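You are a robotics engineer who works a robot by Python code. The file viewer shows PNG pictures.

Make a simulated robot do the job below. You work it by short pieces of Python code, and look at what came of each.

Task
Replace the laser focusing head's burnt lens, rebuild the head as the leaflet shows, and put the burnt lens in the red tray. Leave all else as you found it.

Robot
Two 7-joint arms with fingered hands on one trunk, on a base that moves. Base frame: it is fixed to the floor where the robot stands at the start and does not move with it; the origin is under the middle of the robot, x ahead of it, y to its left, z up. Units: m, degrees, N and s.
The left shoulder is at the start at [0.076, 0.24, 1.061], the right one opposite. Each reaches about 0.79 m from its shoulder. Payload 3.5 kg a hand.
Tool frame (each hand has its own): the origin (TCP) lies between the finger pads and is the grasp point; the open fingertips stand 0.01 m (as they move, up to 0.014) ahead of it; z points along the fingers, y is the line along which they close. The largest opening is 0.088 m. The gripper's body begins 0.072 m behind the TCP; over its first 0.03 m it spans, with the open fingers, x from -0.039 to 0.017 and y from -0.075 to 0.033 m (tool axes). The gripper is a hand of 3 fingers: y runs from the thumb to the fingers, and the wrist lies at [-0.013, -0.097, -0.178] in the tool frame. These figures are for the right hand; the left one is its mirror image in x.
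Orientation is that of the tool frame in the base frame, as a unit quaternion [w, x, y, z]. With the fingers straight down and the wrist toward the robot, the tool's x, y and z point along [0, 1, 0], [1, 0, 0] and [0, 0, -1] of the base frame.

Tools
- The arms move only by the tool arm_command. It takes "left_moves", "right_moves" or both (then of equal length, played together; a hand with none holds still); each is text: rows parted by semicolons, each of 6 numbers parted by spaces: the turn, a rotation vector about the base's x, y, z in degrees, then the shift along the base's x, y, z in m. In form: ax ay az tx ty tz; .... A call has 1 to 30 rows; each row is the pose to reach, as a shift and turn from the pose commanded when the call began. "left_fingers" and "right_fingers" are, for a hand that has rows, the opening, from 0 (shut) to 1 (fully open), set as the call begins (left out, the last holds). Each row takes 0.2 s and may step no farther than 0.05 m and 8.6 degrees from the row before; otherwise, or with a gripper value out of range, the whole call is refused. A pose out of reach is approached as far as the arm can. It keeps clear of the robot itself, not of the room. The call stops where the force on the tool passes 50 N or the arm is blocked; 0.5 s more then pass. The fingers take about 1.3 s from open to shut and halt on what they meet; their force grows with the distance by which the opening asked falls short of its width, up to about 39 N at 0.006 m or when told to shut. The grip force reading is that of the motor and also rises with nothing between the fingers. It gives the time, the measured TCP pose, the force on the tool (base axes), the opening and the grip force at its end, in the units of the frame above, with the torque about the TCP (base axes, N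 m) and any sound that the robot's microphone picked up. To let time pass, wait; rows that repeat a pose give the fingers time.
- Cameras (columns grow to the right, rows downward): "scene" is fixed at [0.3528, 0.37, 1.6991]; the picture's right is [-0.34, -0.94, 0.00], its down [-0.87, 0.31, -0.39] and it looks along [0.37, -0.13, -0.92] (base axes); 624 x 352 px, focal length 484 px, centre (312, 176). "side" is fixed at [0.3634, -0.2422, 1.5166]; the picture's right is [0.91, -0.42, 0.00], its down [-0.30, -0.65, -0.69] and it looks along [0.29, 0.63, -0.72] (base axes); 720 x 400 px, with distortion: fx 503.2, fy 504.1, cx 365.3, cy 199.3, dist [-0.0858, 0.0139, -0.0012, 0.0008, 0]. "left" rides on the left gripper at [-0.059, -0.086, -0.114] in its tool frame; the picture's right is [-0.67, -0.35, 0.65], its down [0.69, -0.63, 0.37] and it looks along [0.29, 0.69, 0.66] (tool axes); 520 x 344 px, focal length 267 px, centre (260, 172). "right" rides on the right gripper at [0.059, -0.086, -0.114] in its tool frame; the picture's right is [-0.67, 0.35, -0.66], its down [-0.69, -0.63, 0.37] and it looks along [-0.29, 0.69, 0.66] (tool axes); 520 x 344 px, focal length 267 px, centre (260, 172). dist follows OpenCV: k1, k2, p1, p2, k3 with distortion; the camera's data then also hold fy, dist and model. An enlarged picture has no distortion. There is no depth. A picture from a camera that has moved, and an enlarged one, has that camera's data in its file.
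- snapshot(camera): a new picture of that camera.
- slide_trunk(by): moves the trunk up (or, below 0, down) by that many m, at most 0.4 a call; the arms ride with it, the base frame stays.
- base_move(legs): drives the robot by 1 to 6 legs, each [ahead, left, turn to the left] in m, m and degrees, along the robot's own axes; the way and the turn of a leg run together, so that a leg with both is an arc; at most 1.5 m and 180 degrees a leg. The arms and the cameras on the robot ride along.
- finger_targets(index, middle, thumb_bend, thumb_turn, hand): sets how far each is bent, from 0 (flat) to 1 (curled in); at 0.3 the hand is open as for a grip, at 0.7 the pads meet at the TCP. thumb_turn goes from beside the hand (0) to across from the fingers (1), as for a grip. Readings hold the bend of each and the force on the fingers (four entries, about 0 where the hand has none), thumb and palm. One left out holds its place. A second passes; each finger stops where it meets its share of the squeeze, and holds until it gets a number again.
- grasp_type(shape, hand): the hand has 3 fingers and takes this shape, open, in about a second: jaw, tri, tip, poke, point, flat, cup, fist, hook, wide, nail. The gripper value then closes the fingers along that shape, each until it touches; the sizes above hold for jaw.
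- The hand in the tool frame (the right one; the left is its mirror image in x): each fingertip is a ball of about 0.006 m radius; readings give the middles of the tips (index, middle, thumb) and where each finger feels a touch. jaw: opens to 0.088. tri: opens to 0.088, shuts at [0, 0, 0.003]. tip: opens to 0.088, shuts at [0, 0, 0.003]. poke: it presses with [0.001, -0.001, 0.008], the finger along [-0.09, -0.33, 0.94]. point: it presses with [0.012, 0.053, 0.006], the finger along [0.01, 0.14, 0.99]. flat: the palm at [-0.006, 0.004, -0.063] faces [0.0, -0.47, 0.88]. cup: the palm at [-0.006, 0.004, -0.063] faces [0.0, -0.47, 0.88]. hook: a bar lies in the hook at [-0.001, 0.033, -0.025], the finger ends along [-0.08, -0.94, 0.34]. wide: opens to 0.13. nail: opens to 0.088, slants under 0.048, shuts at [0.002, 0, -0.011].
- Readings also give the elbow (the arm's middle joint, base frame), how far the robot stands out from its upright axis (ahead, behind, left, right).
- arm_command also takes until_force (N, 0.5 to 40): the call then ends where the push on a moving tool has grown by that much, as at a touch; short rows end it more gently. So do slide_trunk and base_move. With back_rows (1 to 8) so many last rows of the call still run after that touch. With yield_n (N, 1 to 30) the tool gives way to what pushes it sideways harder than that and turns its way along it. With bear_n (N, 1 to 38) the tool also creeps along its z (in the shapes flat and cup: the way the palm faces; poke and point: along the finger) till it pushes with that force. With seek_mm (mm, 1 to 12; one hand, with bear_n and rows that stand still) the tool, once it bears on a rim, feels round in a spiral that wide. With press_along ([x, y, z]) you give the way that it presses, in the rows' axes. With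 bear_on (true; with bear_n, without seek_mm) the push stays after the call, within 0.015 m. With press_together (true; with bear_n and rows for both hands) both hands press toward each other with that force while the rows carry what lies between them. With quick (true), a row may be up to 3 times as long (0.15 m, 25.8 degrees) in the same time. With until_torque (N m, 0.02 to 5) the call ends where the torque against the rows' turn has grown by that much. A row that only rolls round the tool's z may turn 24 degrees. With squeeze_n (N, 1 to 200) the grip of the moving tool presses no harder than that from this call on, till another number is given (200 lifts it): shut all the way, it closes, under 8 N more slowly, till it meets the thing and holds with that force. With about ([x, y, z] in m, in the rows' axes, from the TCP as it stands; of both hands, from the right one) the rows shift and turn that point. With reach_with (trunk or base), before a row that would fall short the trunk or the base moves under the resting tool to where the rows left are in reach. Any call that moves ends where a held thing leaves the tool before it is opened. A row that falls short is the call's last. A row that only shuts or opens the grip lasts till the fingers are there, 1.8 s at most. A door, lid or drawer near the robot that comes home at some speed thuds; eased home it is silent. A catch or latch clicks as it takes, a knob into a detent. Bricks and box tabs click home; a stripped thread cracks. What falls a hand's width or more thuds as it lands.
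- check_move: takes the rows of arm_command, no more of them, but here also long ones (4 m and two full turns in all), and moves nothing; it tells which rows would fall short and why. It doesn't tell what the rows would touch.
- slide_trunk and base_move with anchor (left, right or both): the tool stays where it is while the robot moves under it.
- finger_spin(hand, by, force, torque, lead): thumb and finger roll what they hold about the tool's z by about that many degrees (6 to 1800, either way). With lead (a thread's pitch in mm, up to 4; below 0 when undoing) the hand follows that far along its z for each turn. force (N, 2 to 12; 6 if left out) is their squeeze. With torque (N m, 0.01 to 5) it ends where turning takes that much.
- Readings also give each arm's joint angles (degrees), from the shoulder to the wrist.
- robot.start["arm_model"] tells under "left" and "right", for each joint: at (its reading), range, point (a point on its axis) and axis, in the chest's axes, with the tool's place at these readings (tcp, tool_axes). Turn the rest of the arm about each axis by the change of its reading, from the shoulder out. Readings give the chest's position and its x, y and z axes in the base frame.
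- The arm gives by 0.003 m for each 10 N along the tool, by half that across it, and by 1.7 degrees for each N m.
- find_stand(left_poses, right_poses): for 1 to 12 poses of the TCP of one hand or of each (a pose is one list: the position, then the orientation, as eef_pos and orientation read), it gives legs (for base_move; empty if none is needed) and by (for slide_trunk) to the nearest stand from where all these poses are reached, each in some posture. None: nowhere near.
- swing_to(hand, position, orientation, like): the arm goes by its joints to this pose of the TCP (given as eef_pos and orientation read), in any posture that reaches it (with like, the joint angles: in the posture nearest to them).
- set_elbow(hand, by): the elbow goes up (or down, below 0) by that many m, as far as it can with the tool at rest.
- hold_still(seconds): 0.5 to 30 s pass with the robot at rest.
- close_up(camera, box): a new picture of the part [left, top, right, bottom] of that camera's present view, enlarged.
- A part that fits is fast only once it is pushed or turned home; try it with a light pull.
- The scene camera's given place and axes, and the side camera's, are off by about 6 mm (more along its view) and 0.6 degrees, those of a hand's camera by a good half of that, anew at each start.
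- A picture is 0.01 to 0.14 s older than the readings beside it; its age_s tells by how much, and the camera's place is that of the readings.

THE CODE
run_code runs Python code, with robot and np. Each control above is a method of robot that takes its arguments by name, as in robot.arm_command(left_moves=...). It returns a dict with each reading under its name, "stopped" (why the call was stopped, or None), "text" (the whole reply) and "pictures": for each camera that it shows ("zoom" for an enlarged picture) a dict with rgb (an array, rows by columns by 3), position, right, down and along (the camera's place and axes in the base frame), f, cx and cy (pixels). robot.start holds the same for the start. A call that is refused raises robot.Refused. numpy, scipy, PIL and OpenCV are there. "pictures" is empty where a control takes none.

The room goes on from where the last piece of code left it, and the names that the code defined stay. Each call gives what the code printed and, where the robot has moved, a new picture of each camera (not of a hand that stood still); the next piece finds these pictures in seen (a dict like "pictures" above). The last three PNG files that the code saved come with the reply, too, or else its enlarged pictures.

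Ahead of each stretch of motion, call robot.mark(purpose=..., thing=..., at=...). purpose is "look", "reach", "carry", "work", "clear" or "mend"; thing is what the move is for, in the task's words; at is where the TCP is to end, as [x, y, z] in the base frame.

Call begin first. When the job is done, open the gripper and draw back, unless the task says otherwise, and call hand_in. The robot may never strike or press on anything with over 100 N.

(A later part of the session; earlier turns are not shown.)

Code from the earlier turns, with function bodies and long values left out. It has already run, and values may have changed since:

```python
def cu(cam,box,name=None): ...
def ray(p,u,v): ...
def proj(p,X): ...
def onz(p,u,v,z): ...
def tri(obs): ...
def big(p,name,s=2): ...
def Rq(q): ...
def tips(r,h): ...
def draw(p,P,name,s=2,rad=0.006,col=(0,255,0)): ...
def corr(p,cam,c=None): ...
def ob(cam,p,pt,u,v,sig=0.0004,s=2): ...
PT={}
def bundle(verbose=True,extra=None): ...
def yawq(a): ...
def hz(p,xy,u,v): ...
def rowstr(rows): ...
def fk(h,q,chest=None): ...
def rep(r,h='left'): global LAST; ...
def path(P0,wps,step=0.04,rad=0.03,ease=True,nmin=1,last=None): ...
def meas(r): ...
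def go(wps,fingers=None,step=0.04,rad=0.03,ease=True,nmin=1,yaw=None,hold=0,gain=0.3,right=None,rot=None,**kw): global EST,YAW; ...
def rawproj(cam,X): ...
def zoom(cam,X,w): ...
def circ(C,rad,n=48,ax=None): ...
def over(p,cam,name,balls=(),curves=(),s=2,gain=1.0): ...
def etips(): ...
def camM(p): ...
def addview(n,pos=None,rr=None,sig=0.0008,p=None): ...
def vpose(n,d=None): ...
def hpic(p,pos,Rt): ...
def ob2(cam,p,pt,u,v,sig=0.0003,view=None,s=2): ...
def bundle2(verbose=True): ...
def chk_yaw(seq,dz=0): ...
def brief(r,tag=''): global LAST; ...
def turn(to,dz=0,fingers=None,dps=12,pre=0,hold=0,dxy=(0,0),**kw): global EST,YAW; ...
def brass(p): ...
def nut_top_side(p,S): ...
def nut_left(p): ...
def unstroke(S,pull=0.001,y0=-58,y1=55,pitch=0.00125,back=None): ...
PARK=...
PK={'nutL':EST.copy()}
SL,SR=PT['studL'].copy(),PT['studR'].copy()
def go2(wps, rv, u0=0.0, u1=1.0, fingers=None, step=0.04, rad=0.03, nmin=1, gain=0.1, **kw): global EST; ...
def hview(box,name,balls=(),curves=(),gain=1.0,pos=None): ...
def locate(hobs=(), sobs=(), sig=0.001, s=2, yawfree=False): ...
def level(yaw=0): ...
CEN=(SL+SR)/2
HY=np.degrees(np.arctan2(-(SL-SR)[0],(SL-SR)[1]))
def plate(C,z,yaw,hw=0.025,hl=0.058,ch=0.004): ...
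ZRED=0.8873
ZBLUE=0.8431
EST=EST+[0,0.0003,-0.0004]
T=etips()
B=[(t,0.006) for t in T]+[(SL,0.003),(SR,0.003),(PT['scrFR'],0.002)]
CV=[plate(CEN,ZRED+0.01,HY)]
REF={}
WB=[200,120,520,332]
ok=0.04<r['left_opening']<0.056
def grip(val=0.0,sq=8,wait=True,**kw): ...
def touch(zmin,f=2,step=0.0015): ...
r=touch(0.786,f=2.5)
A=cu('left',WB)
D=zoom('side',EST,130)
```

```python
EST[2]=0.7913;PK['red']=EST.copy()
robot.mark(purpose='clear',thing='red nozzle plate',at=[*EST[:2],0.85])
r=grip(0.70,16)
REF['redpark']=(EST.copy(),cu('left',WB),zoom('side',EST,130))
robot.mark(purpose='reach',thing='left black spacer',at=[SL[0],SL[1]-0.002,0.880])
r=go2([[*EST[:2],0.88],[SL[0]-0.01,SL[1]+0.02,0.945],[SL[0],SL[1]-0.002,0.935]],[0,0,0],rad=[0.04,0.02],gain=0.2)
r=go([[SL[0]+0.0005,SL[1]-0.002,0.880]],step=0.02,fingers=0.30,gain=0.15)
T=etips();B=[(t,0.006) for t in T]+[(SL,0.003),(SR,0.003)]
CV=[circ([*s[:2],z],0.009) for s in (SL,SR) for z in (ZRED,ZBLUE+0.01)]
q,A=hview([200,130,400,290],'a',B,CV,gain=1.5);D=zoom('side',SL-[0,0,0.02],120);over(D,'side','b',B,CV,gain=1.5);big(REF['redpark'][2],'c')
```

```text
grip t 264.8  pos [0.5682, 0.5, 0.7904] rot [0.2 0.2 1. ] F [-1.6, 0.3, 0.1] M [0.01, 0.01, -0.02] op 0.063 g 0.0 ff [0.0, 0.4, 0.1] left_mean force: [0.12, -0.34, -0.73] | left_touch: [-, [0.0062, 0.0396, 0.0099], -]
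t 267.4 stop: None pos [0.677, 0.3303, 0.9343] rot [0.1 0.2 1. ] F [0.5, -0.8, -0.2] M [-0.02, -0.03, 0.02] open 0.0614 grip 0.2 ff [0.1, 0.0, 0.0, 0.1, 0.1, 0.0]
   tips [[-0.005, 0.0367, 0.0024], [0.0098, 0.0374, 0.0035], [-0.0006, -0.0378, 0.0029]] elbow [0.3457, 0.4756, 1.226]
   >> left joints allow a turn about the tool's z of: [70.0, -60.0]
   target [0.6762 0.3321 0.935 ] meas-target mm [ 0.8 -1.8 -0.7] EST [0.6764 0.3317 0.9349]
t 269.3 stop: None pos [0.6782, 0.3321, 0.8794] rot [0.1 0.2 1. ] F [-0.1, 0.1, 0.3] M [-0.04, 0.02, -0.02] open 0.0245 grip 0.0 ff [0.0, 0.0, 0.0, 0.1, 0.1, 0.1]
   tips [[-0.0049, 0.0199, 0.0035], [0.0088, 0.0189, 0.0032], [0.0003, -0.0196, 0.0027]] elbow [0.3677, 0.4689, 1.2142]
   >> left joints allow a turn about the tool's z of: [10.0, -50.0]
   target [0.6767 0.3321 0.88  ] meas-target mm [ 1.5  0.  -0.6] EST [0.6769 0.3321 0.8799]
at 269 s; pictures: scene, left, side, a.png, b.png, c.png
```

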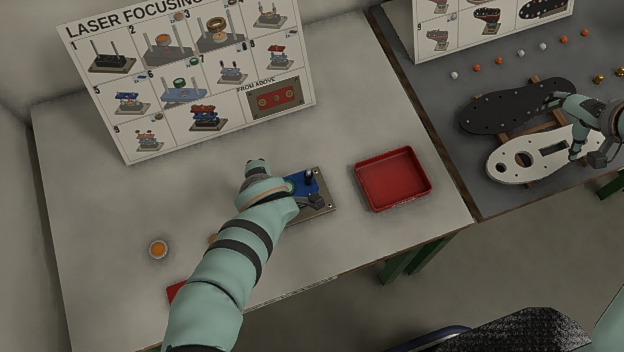

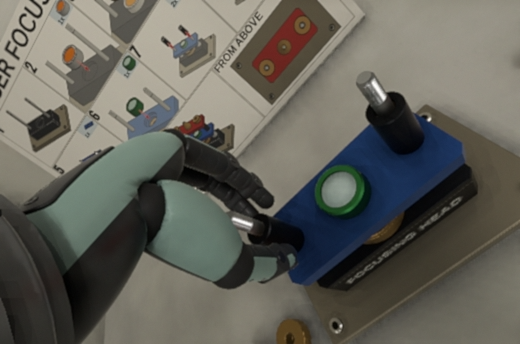

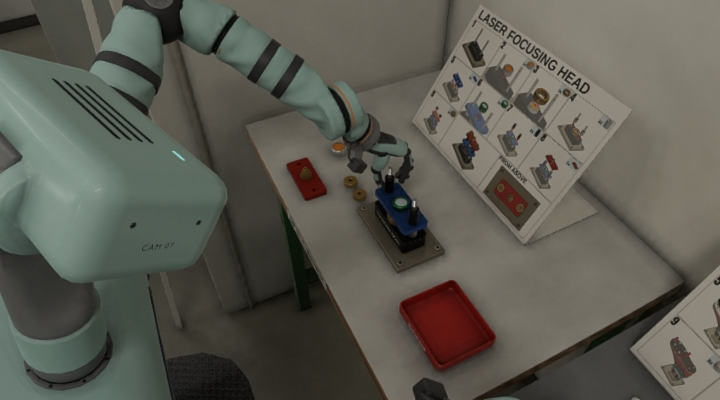

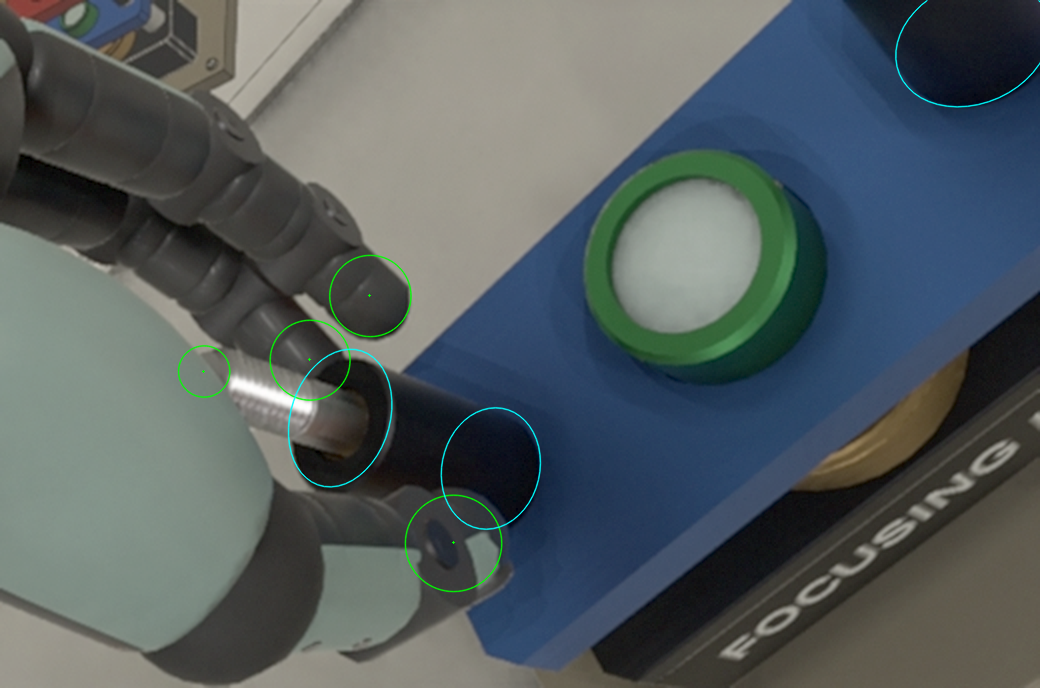

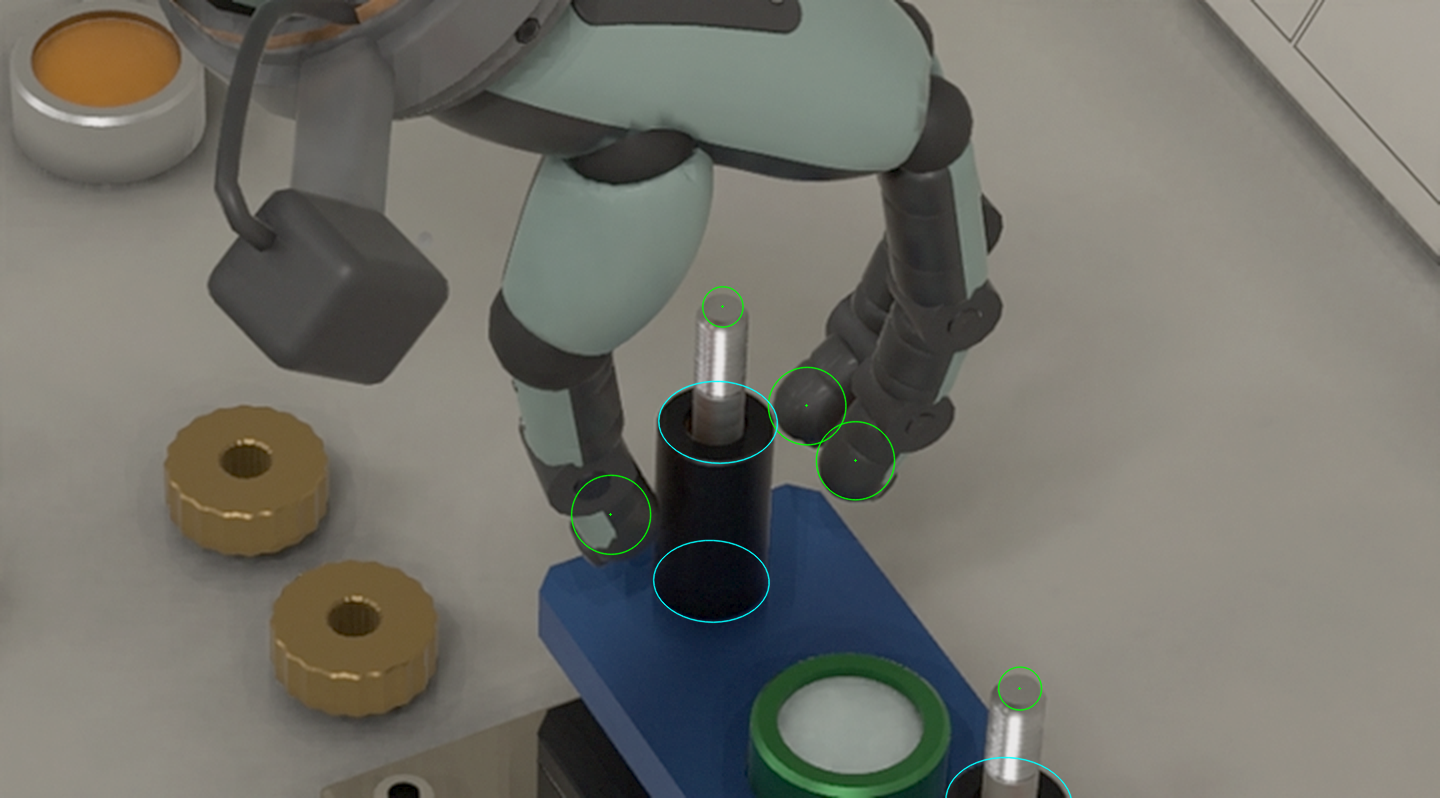

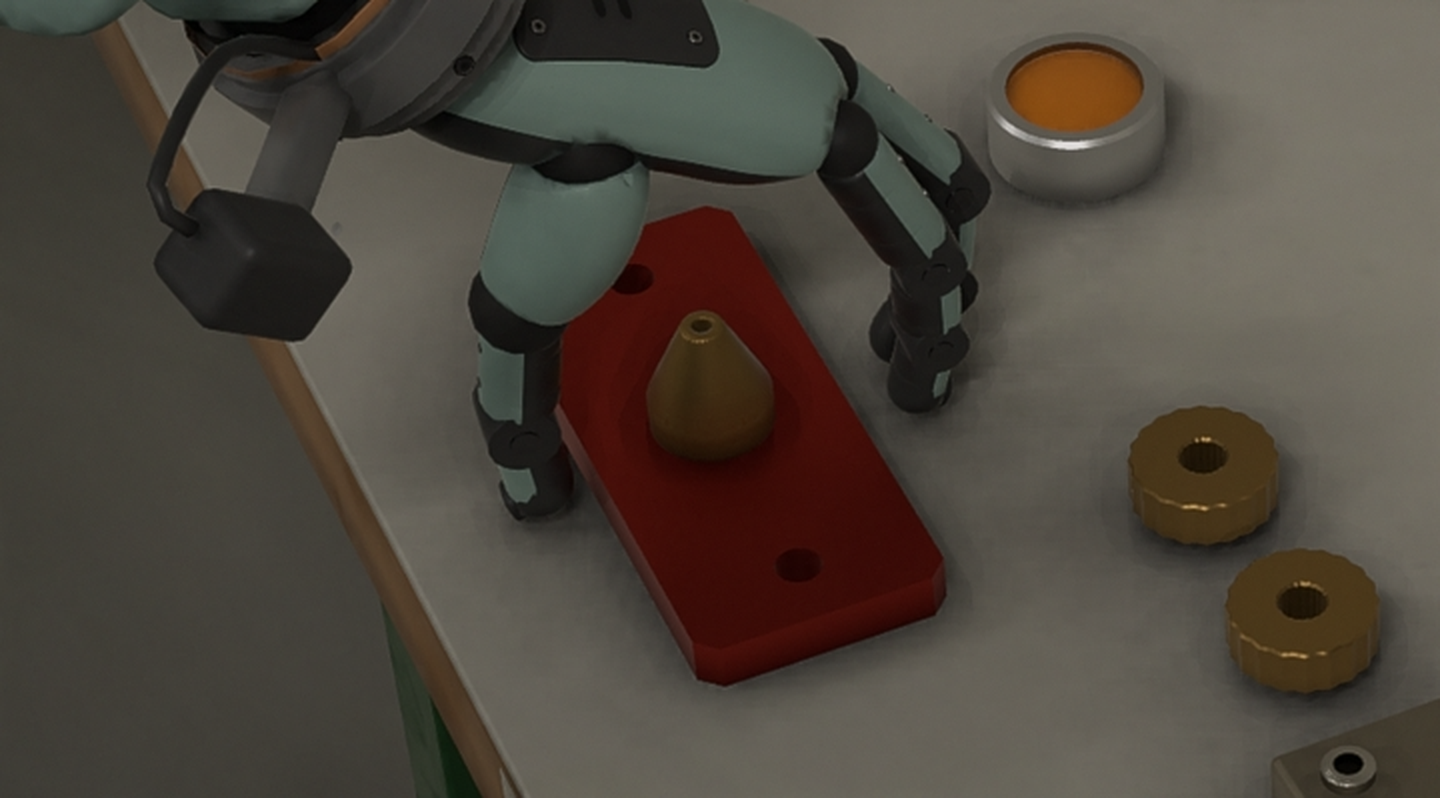

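```python
r=grip(0,8);print(r['left_fingertips'])
SB=[215,150,365,280]
REF['spL0']=(EST.copy(),cu('left',SB),zoom('side',SL,120))
if r['left_finger forces'][4]>3:
    robot.mark(purpose='carry',thing='left black spacer',at=[*PARK['spL'],0.81])
    r=go([EST+[0,0,0.068]],step=0.016,gain=0.1)
    REF['spL1']=(EST.copy(),cu('left',SB),zoom('side',SL+[0,0,0.015],120))
    over(REF['spL0'][2],'side','a',gain=1.5);over(REF['spL1'][1],'left','b',gain=1.5);over(REF['spL1'][2],'side','c',gain=1.5)
```

```text
grip t 270.7  pos [0.678, 0.3317, 0.8795] rot [0.1 0.2 1. ] F [0.0, -0.9, -0.1] M [-0.02, -0.01, -0.01] op 0.0084 g 8.0 ff [5.2, 3.2, 8.1] left_mean force: [-0.32, -0.3, 0.17] | left_touch: [[-0.0028, 0.0055, 0.0035], [0.0074, 0.0053, 0.0026], [0.001, -0.0099, 0.0029]]
[[-0.0046, 0.0078, 0.0036], [0.0088, 0.0087, 0.0034], [0.0008, -0.0139, 0.0028]]
t 272.5 stop: None pos [0.677, 0.3321, 0.9466] rot [0.2 0.2 1. ] F [0.0, 0.3, 0.4] M [-0.05, -0.01, -0.01] open 0.008 grip 7.7 ff [5.2, 3.4, 0.0, 0.0, 7.9, 0.0]
   tips [[-0.0063, 0.0078, 0.0037], [0.0101, 0.0085, 0.0028], [0.0008, -0.0139, 0.0028]] elbow [0.3407, 0.4775, 1.2277]
   >> left_touch: [[-0.0047, 0.005, 0.0034], [0.008, 0.006, 0.0033], [0.0007, -0.0096, 0.0032]] | left joints allow a turn about the tool's z of: [70.0, -60.0]
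   target [0.6769 0.3321 0.9479] meas-target mm [ 0.1  0.  -1.3] EST [0.6769 0.3321 0.9478]
at 272 s; pictures: scene, left, side, a.png, b.png, c.png
```

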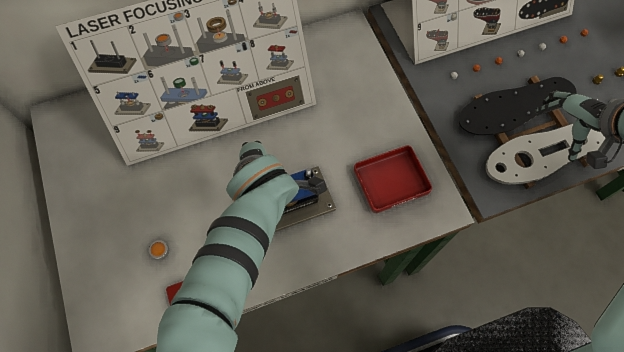

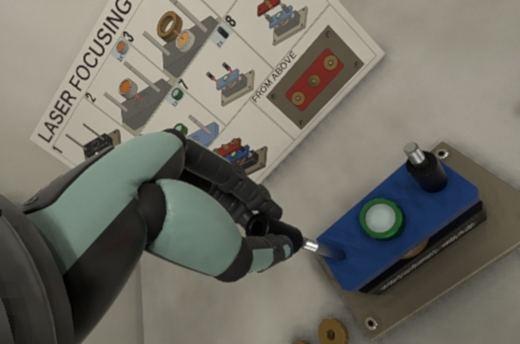

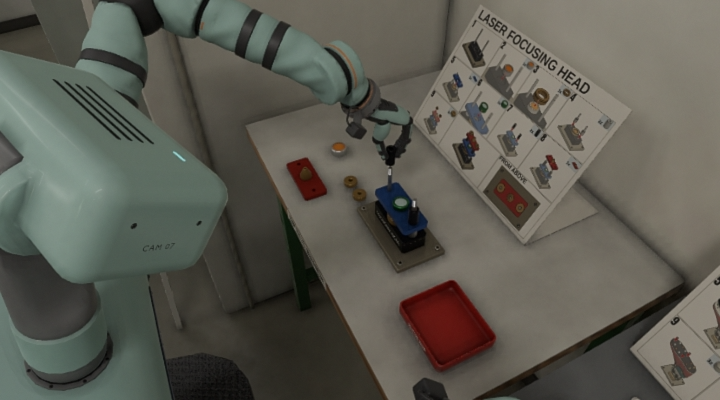

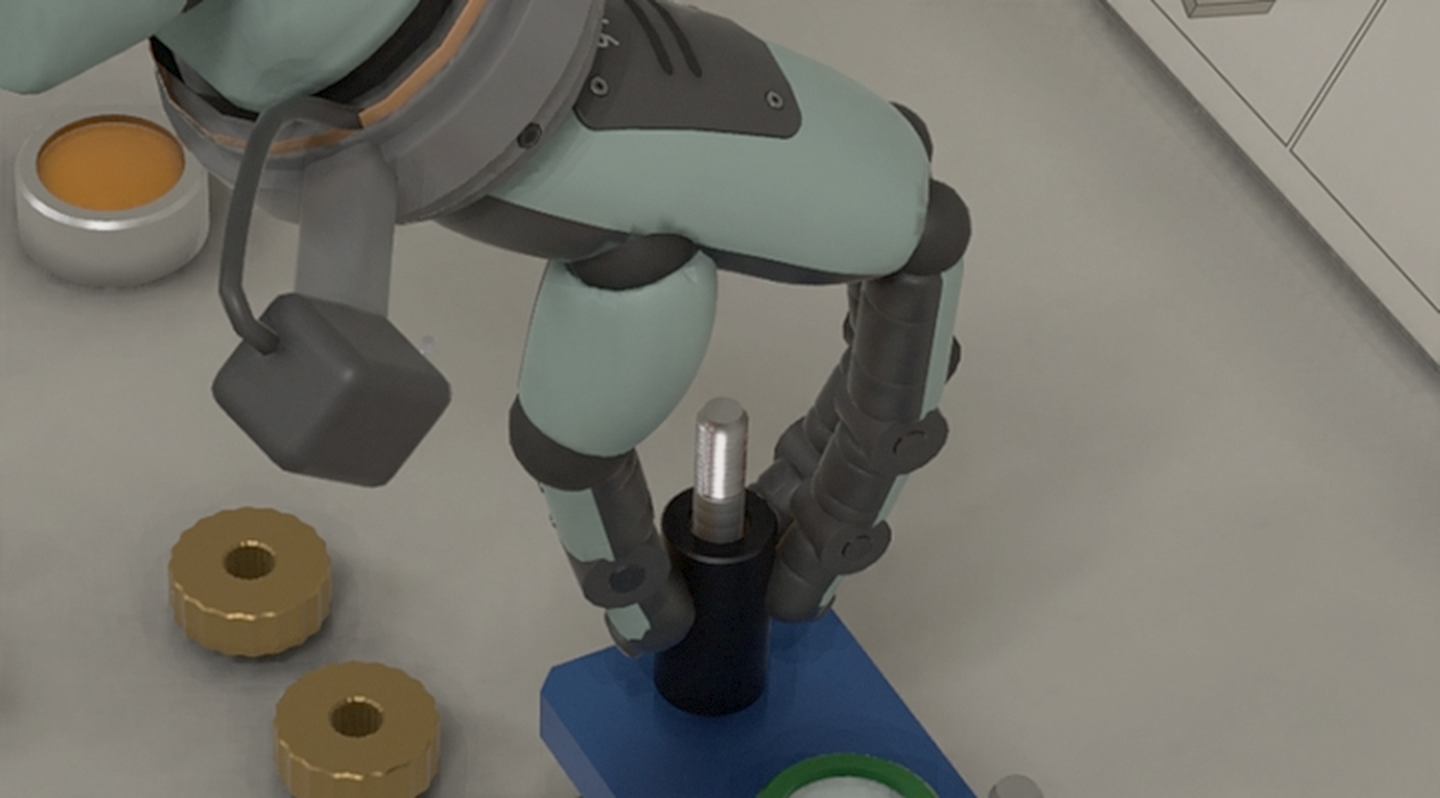

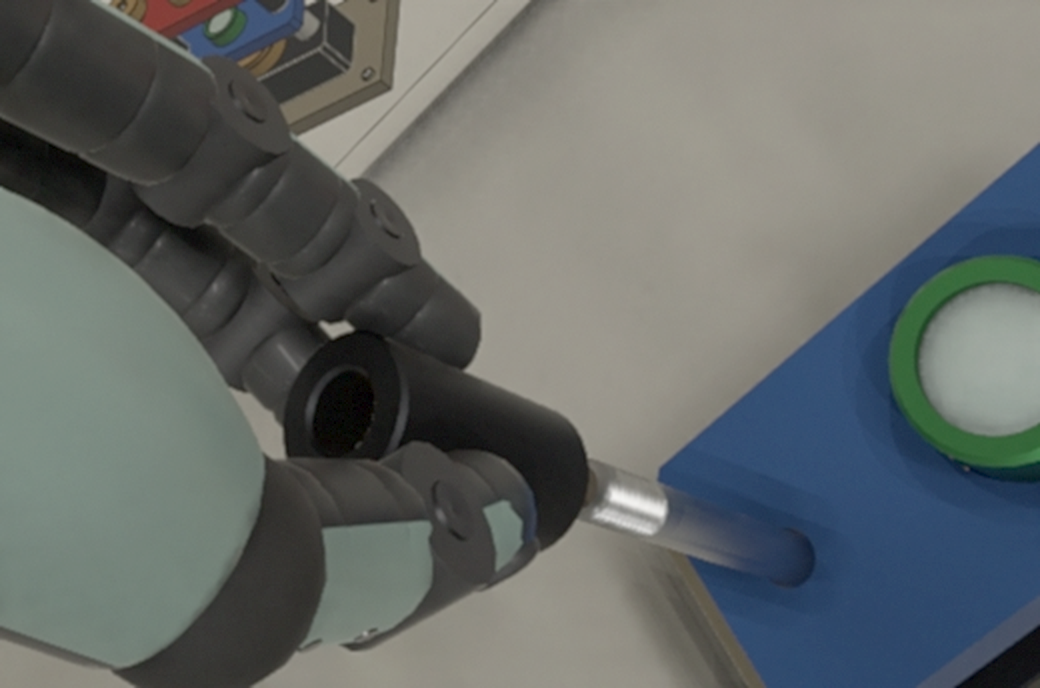

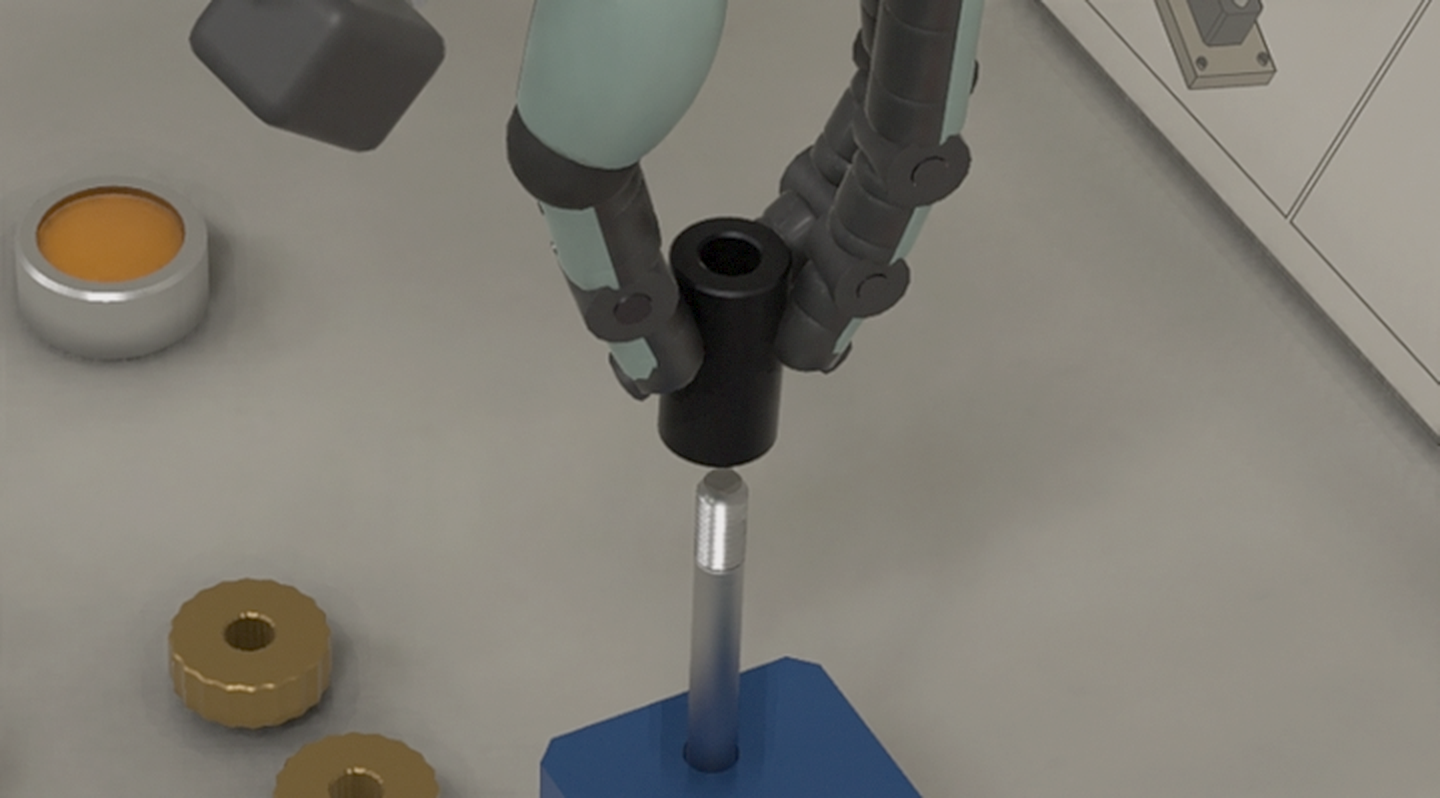

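```python
r=go2([[0.60,0.378,0.948],[*PARK['spL'],0.88],[*PARK['spL'],0.815]],[0,0,0],rad=[0.04,0.03],gain=0.15)
r=touch(0.804,f=1.5,step=0.0012)
PK['spL']=EST.copy()
D0_=zoom('side',EST,120)
if r['stopped']:
    robot.mark(purpose='clear',thing='left black spacer',at=[*EST[:2],0.87])
    r=grip(0.30,8)
REF['spLpark']=(EST.copy(),cu('left',SB),zoom('side',EST,120))
over(D0_,'side','a',gain=1.5);over(REF['spLpark'][1],'left','b',gain=1.5);over(REF['spLpark'][2],'side','c',gain=1.5)
```

```text
t 274.4 stop: None pos [0.573, 0.3902, 0.8131] rot [0.1 0.2 1. ] F [-0.4, 0.3, -1.3] M [-0.02, 0.0, -0.02] open 0.008 grip 8.2 ff [5.1, 4.0, 0.0, 0.0, 7.8, 0.1]
   tips [[-0.0062, 0.0066, 0.0038], [0.0101, 0.0085, 0.0028], [0.0008, -0.0139, 0.0028]] elbow [0.2943, 0.5328, 1.1743]
   >> left_touch: [[-0.0044, 0.0041, 0.0034], [0.0083, 0.0056, 0.0034], [0.0003, -0.0097, 0.0034]] | left joints allow a turn about the tool's z of: [10.0, -70.0]
   target [0.572 0.39  0.815] meas-target mm [ 1.   0.2 -1.9] EST [0.5721 0.39   0.8147]
t 276.8 stop: stopped in row 9 (left hand): the force on the tool changed by as much as was asked; the commanded pose now lies on the row's line, as far along as the tool got pos [0.5714, 0.391, 0.8054] rot [0.1 0.2 1. ] F [0.8, -0.2, 1.1] M [0.0, -0.06, -0.03] open 0.0074 grip 7.9 ff [5.1, 4.5, 0.0, 0.0, 8.5, 0.0]
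   tips [[-0.0062, 0.0066, 0.0038], [0.0091, 0.0099, 0.0034], [0.0008, -0.0139, 0.0028]] elbow [0.3004, 0.5293, 1.1765]
   >> left_touch: [[-0.0042, 0.004, 0.0043], [0.008, 0.0052, 0.0038], [0.0008, -0.0104, 0.0033]] | left joints allow a turn about the tool's z of: [140.0, -70.0] | stopped in row 9 (left hand): the force on the tool changed by as much as was asked; the commanded pose now lies on the row's line, as far along as the tool got
   target [0.5721 0.39   0.804 ] meas-target mm [-0.7  1.   1.4] EST [0.5721 0.39   0.8054]
grip t 278.2  pos [0.5714, 0.3911, 0.8053] rot [0.1 0.2 1. ] F [0.5, -0.6, -0.6] M [-0.02, 0.03, -0.01] op 0.0254 g 0.1 ff [0.1, 0.0, 0.0] left_mean force: [-0.14, -0.07, 0.22]
at 278 s; pictures: scene, left, side, a.png, b.png, c.png
```

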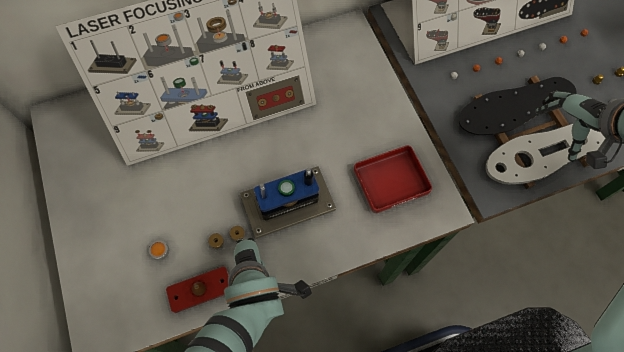

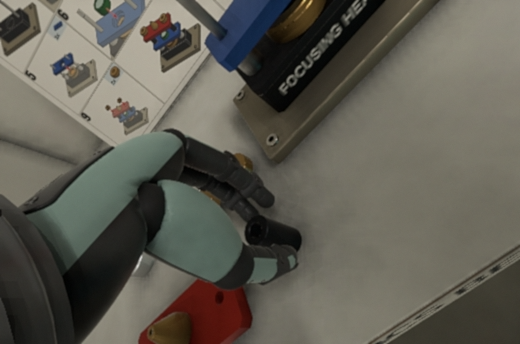

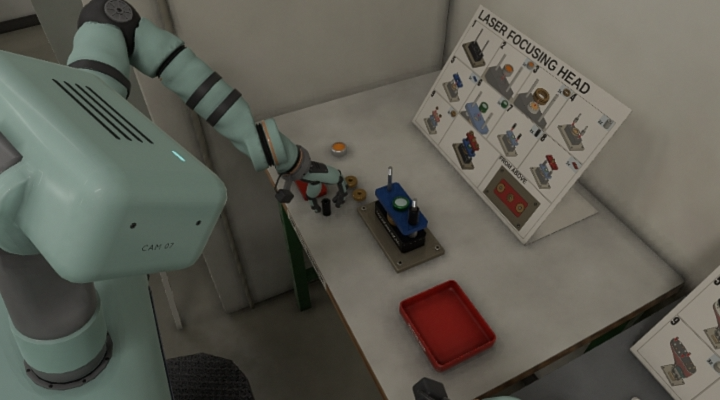

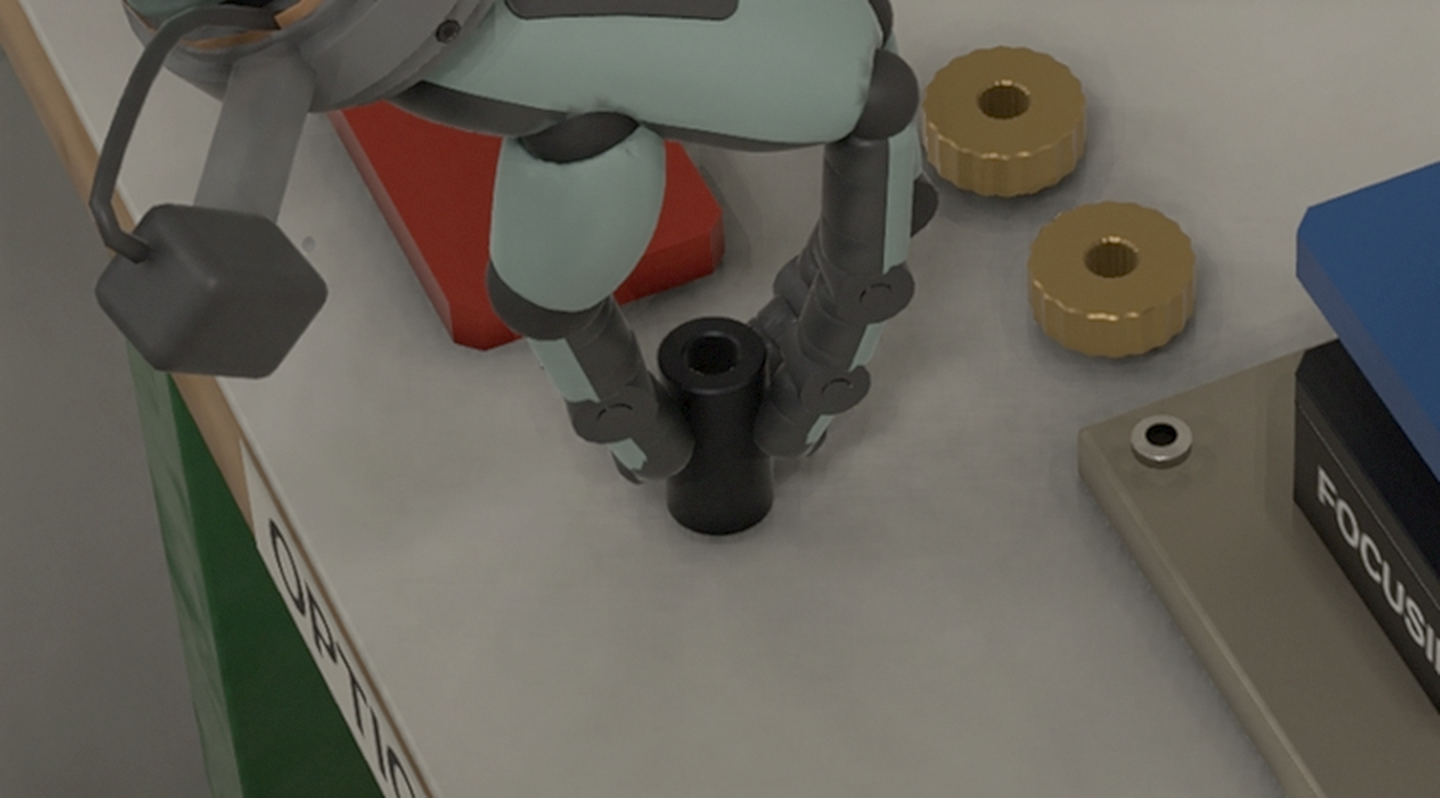

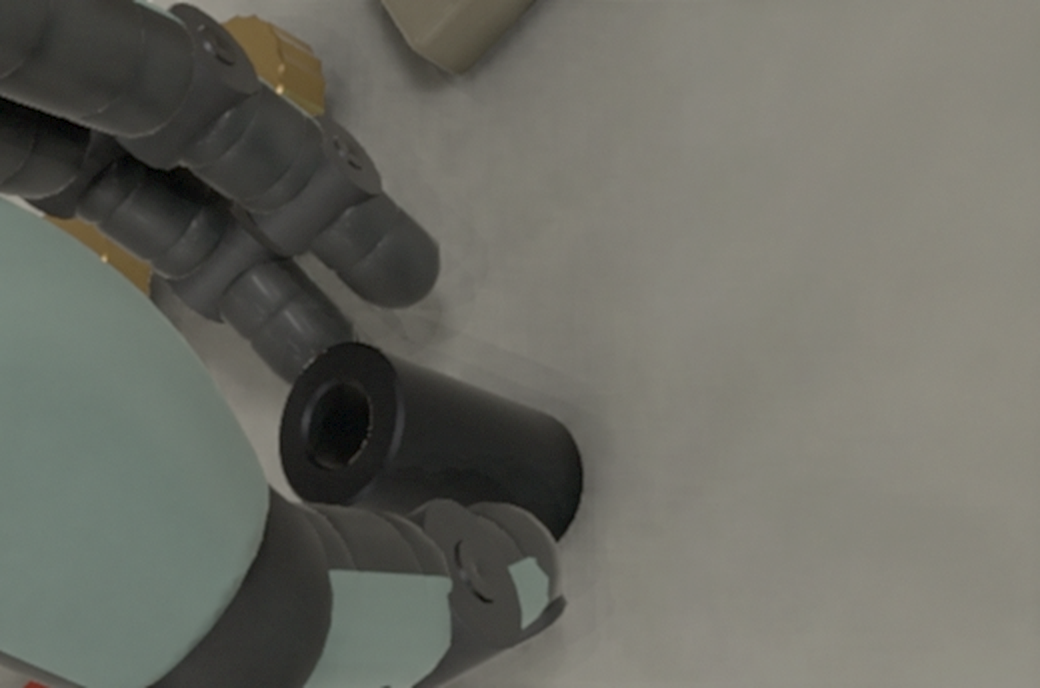

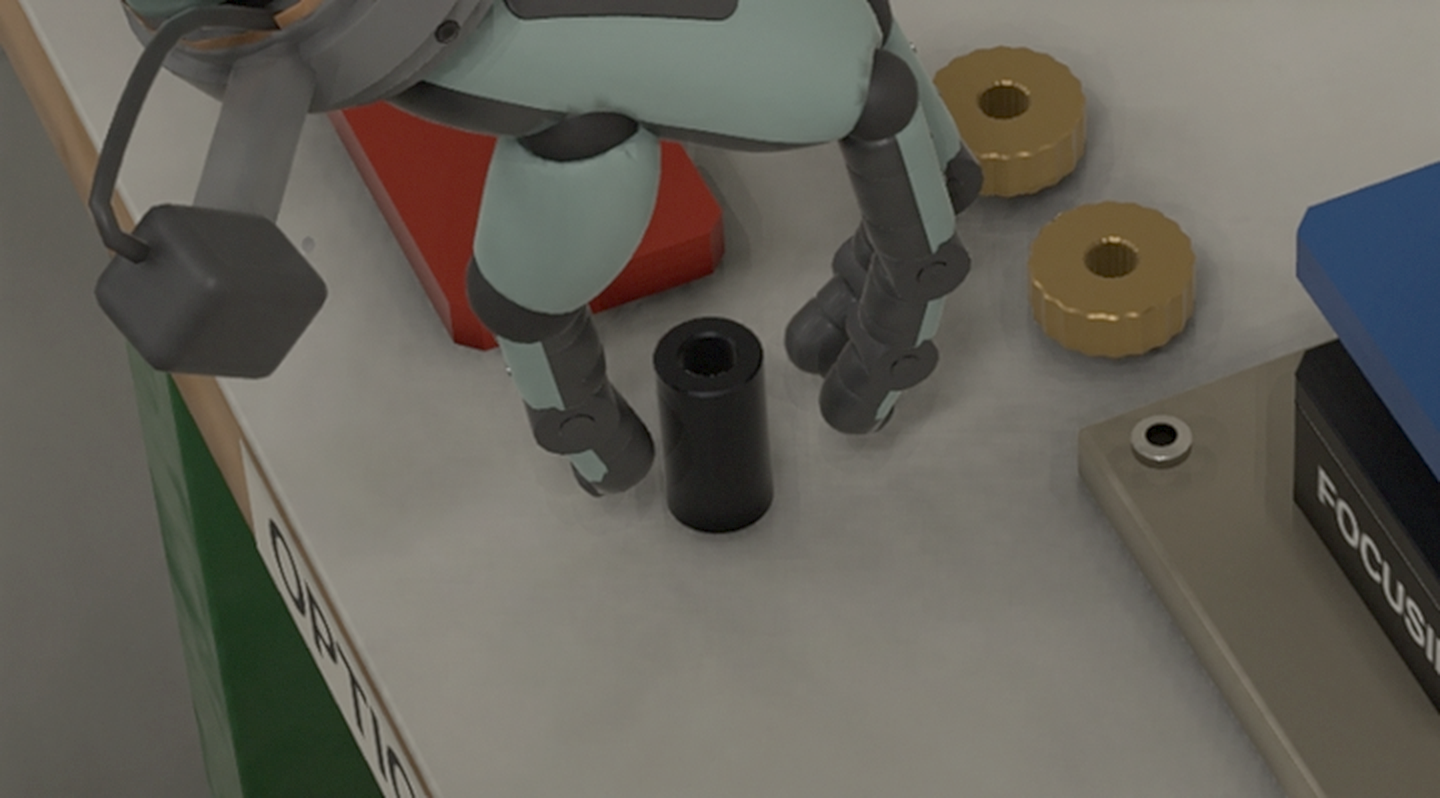

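```python
ZT=0.780;EST[2]=0.8062;PK['spL']=EST.copy()
robot.mark(purpose='reach',thing='right black spacer',at=[SR[0],SR[1]-0.002,0.880])
r=go2([[*EST[:2],0.90],[SR[0]-0.025,SR[1]+0.02,0.95],[SR[0],SR[1]-0.002,0.935]],[0,0,0],rad=[0.045,0.02],gain=0.2)
r=go([[SR[0]+0.0012,SR[1]-0.0015,0.880]],step=0.02,gain=0.15)
T=etips();B=[(t,0.006) for t in T]+[(SL,0.003),(SR,0.003)]
CV=[circ([*SR[:2],z],0.009) for z in (ZRED,ZBLUE+0.01)]
q,A=hview([200,130,400,290],'a',B,CV,gain=1.5);D=zoom('side',SR-[0,0,0.02],120);over(D,'side','b',B,CV,gain=1.5)
```

```text
t 280.6 stop: None pos [0.6772, 0.2439, 0.9349] rot [0.1 0.2 1. ] F [-0.1, -0.5, 0.1] M [0.02, -0.02, 0.01] open 0.0255 grip 0.1 ff [0.1, 0.0, 0.0, 0.0, 0.1, 0.0]
   tips [[-0.006, 0.0198, 0.0037], [0.0089, 0.019, 0.0025], [-0.0004, -0.0209, 0.0032]] elbow [0.3841, 0.4332, 1.2329]
   >> left joints allow a turn about the tool's z of: [80.0, -20.0]
   target [0.678 0.244 0.935] meas-target mm [-0.8 -0.1 -0.1] EST [0.6778 0.244  0.935 ]
t 281.8 stop: None pos [0.679, 0.2459, 0.8784] rot [0.1 0.2 1. ] F [0.4, 0.2, -0.2] M [-0.01, 0.0, -0.02] open 0.0255 grip 0.1 ff [0.1, 0.0, 0.0, 0.0, 0.0, 0.0]
   tips [[-0.006, 0.0198, 0.0037], [0.0089, 0.019, 0.0025], [-0.0004, -0.0209, 0.0032]] elbow [0.4067, 0.4423, 1.1942]
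   >> left joints allow a turn about the tool's z of: [20.0, -10.0]
   target [0.6792 0.2445 0.88  ] meas-target mm [-0.2  1.4 -1.6] EST [0.6791 0.2447 0.8798]
at 282 s; pictures: scene, left, side, a.png, b.png
```

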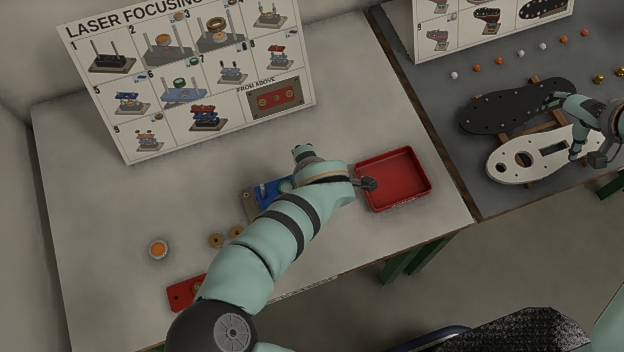

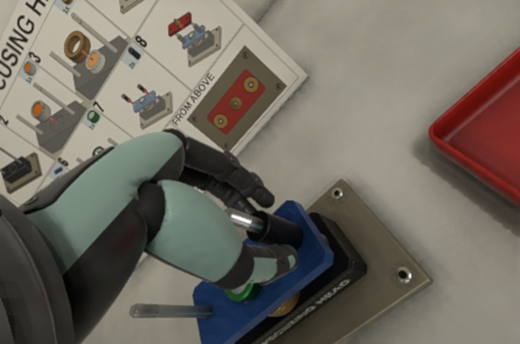

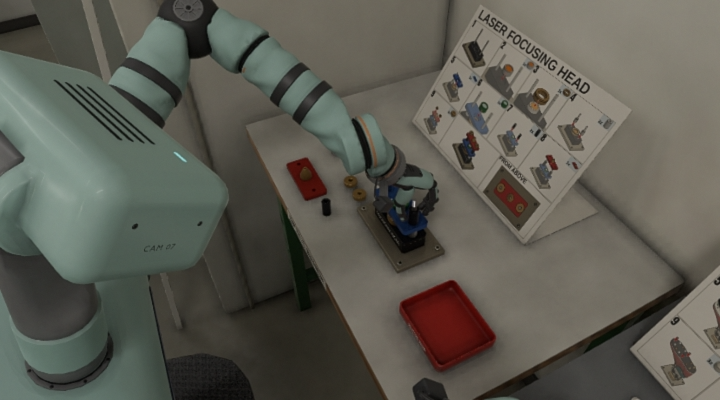

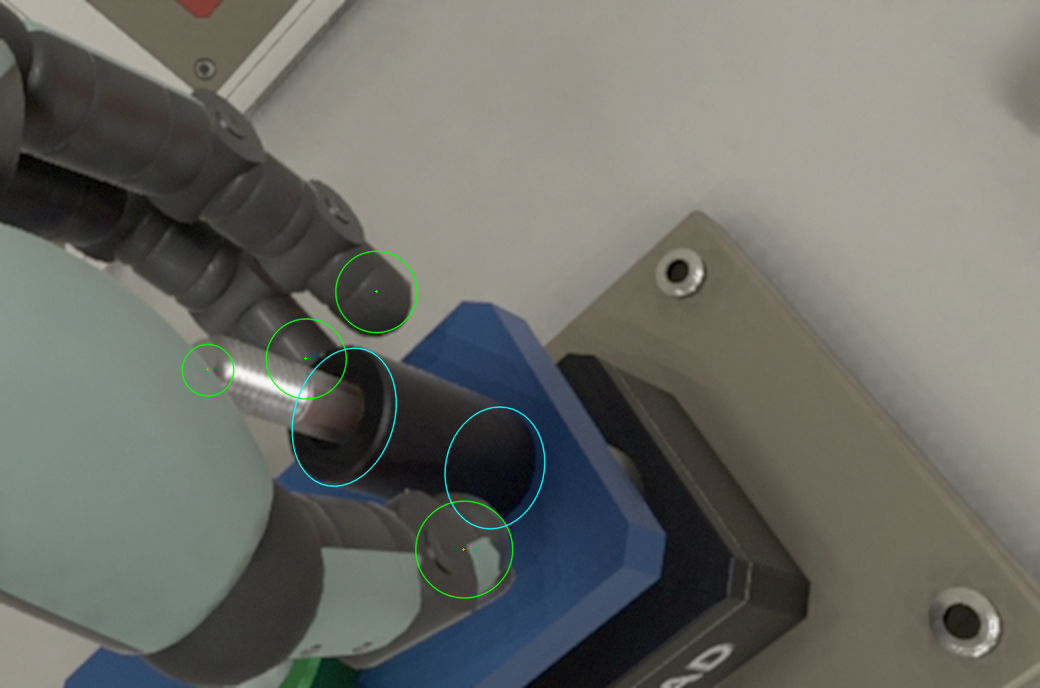

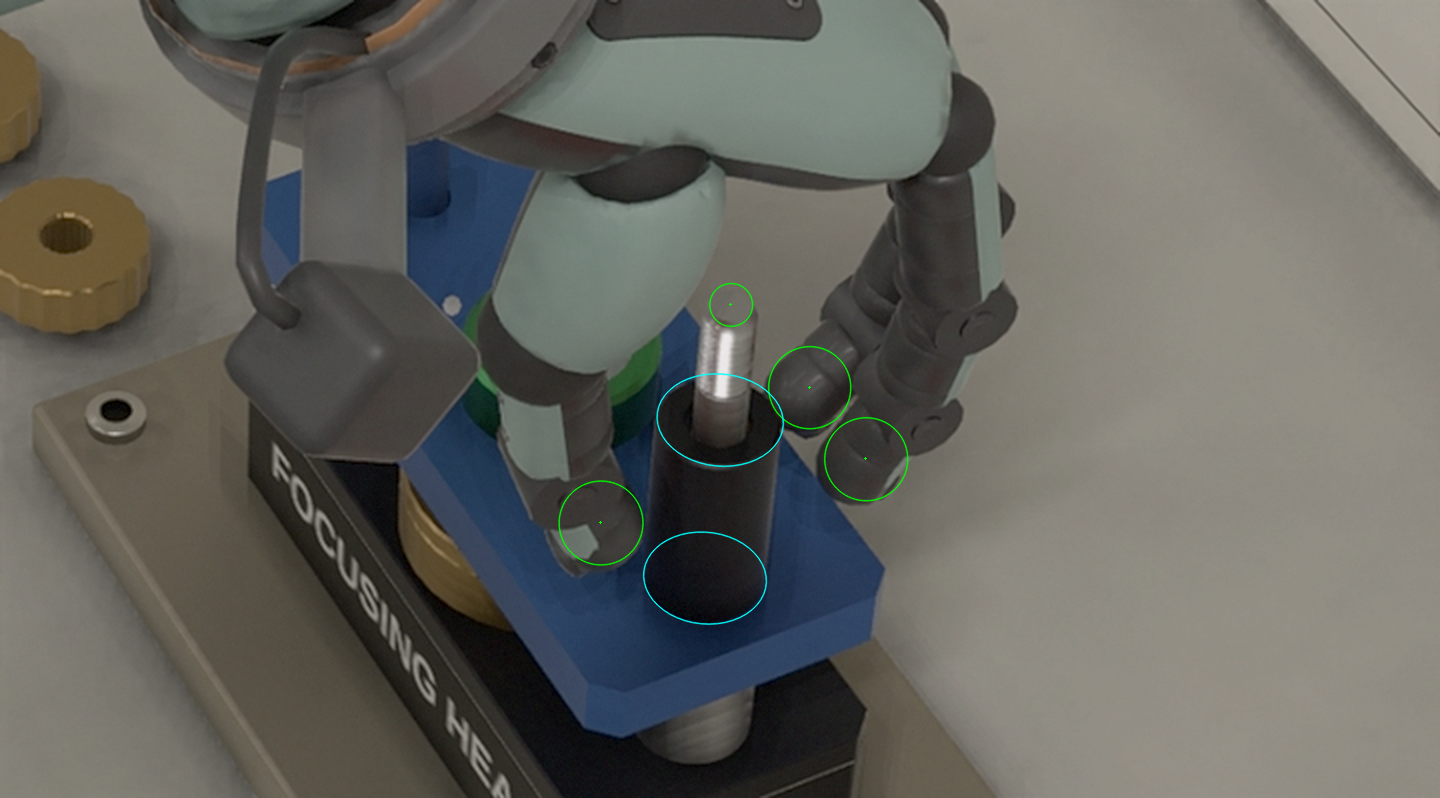

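```python
EST=EST+[0,0.0002,-0.0007]
r=grip(0,8)
REF['spR0']=(EST.copy(),cu('left',SB),zoom('side',SR,120))
if r['left_finger forces'][4]>3:
    robot.mark(purpose='carry',thing='right black spacer',at=[*PARK['spR'],0.807])
    r=go([EST+[0,0,0.068]],step=0.016,gain=0.1)
    REF['spR1']=(EST.copy(),cu('left',SB),zoom('side',SR+[0,0,0.015],120))
    over(REF['spR1'][1],'left','b',gain=1.5);over(REF['spR1'][2],'side','c',gain=1.5)
for yw in (0,-10,-20):
    P,u=path(EST,[[0.60,0.22,0.948],[*PARK['spR'],0.88],[*PARK['spR'],0.80]],0.04,[0.04,0.03])
    print(yw,robot.check_move(left_moves=rowstr([[0,0,yw*k,*(p-EST)] for p,k in zip(P,u)]))['text'].split('\n')[0])
```

```text
grip t 282.9  pos [0.6794, 0.2458, 0.8785] rot [0.1 0.2 1. ] F [1.7, 0.0, -0.3] M [-0.02, -0.01, 0.03] op 0.0095 g 5.8 ff [3.2, 1.2, 2.4] left_mean force: [0.26, -0.11, -0.06] | left_touch: [[-0.0037, 0.0049, 0.0038], [0.0072, 0.0046, 0.0038], [0.0013, -0.0107, 0.0038]]
wait t 283.4  pos [0.6793, 0.2456, 0.8788] rot [0.2 0.2 1. ] F [0.1, -0.5, 0.7] M [0.02, -0.04, -0.04] op 0.0068 g 6.7 ff [6.2, 2.6, 5.9] left_mean force: [1.26, -1.12, 0.26] | left_touch: [[-0.0041, 0.0051, 0.0039], [0.0072, 0.0061, 0.0036], [0.0018, -0.0101, 0.0032]]
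t 285.1 stop: None pos [0.6789, 0.245, 0.9481] rot [0.2 0.2 1. ] F [-0.3, 1.2, -0.2] M [0.01, -0.03, -0.01] open 0.007 grip 7.9 ff [7.0, 3.0, 0.0, 0.0, 7.9, 0.0]
   tips [[-0.0053, 0.0076, 0.0041], [0.0088, 0.0092, 0.0024], [-0.0008, -0.0153, 0.0035]] elbow [0.3856, 0.4467, 1.2191]
   >> left_touch: [[-0.0031, 0.0034, 0.0042], [0.0073, 0.005, 0.0037], [0.0009, -0.0111, 0.0029]] | left joints allow a turn about the tool's z of: [80.0, -20.0]
   target [0.6791 0.2449 0.9471] meas-target mm [-0.2  0.1  1. ] EST [0.6791 0.2449 0.9472]
0 left hand would fall short: row 9 (row 9: joint 1, 2 at its end (1 is at the shoulder); short by 0.011 m and 0.0 degrees; another posture of the arm reaches the last pose; with reach_with the robot looks for a place from which the rows are in reach)
-10 every row is in reach
-20 every row is in reach
at 285 s; pictures: scene, left, side, b.png, c.png
```

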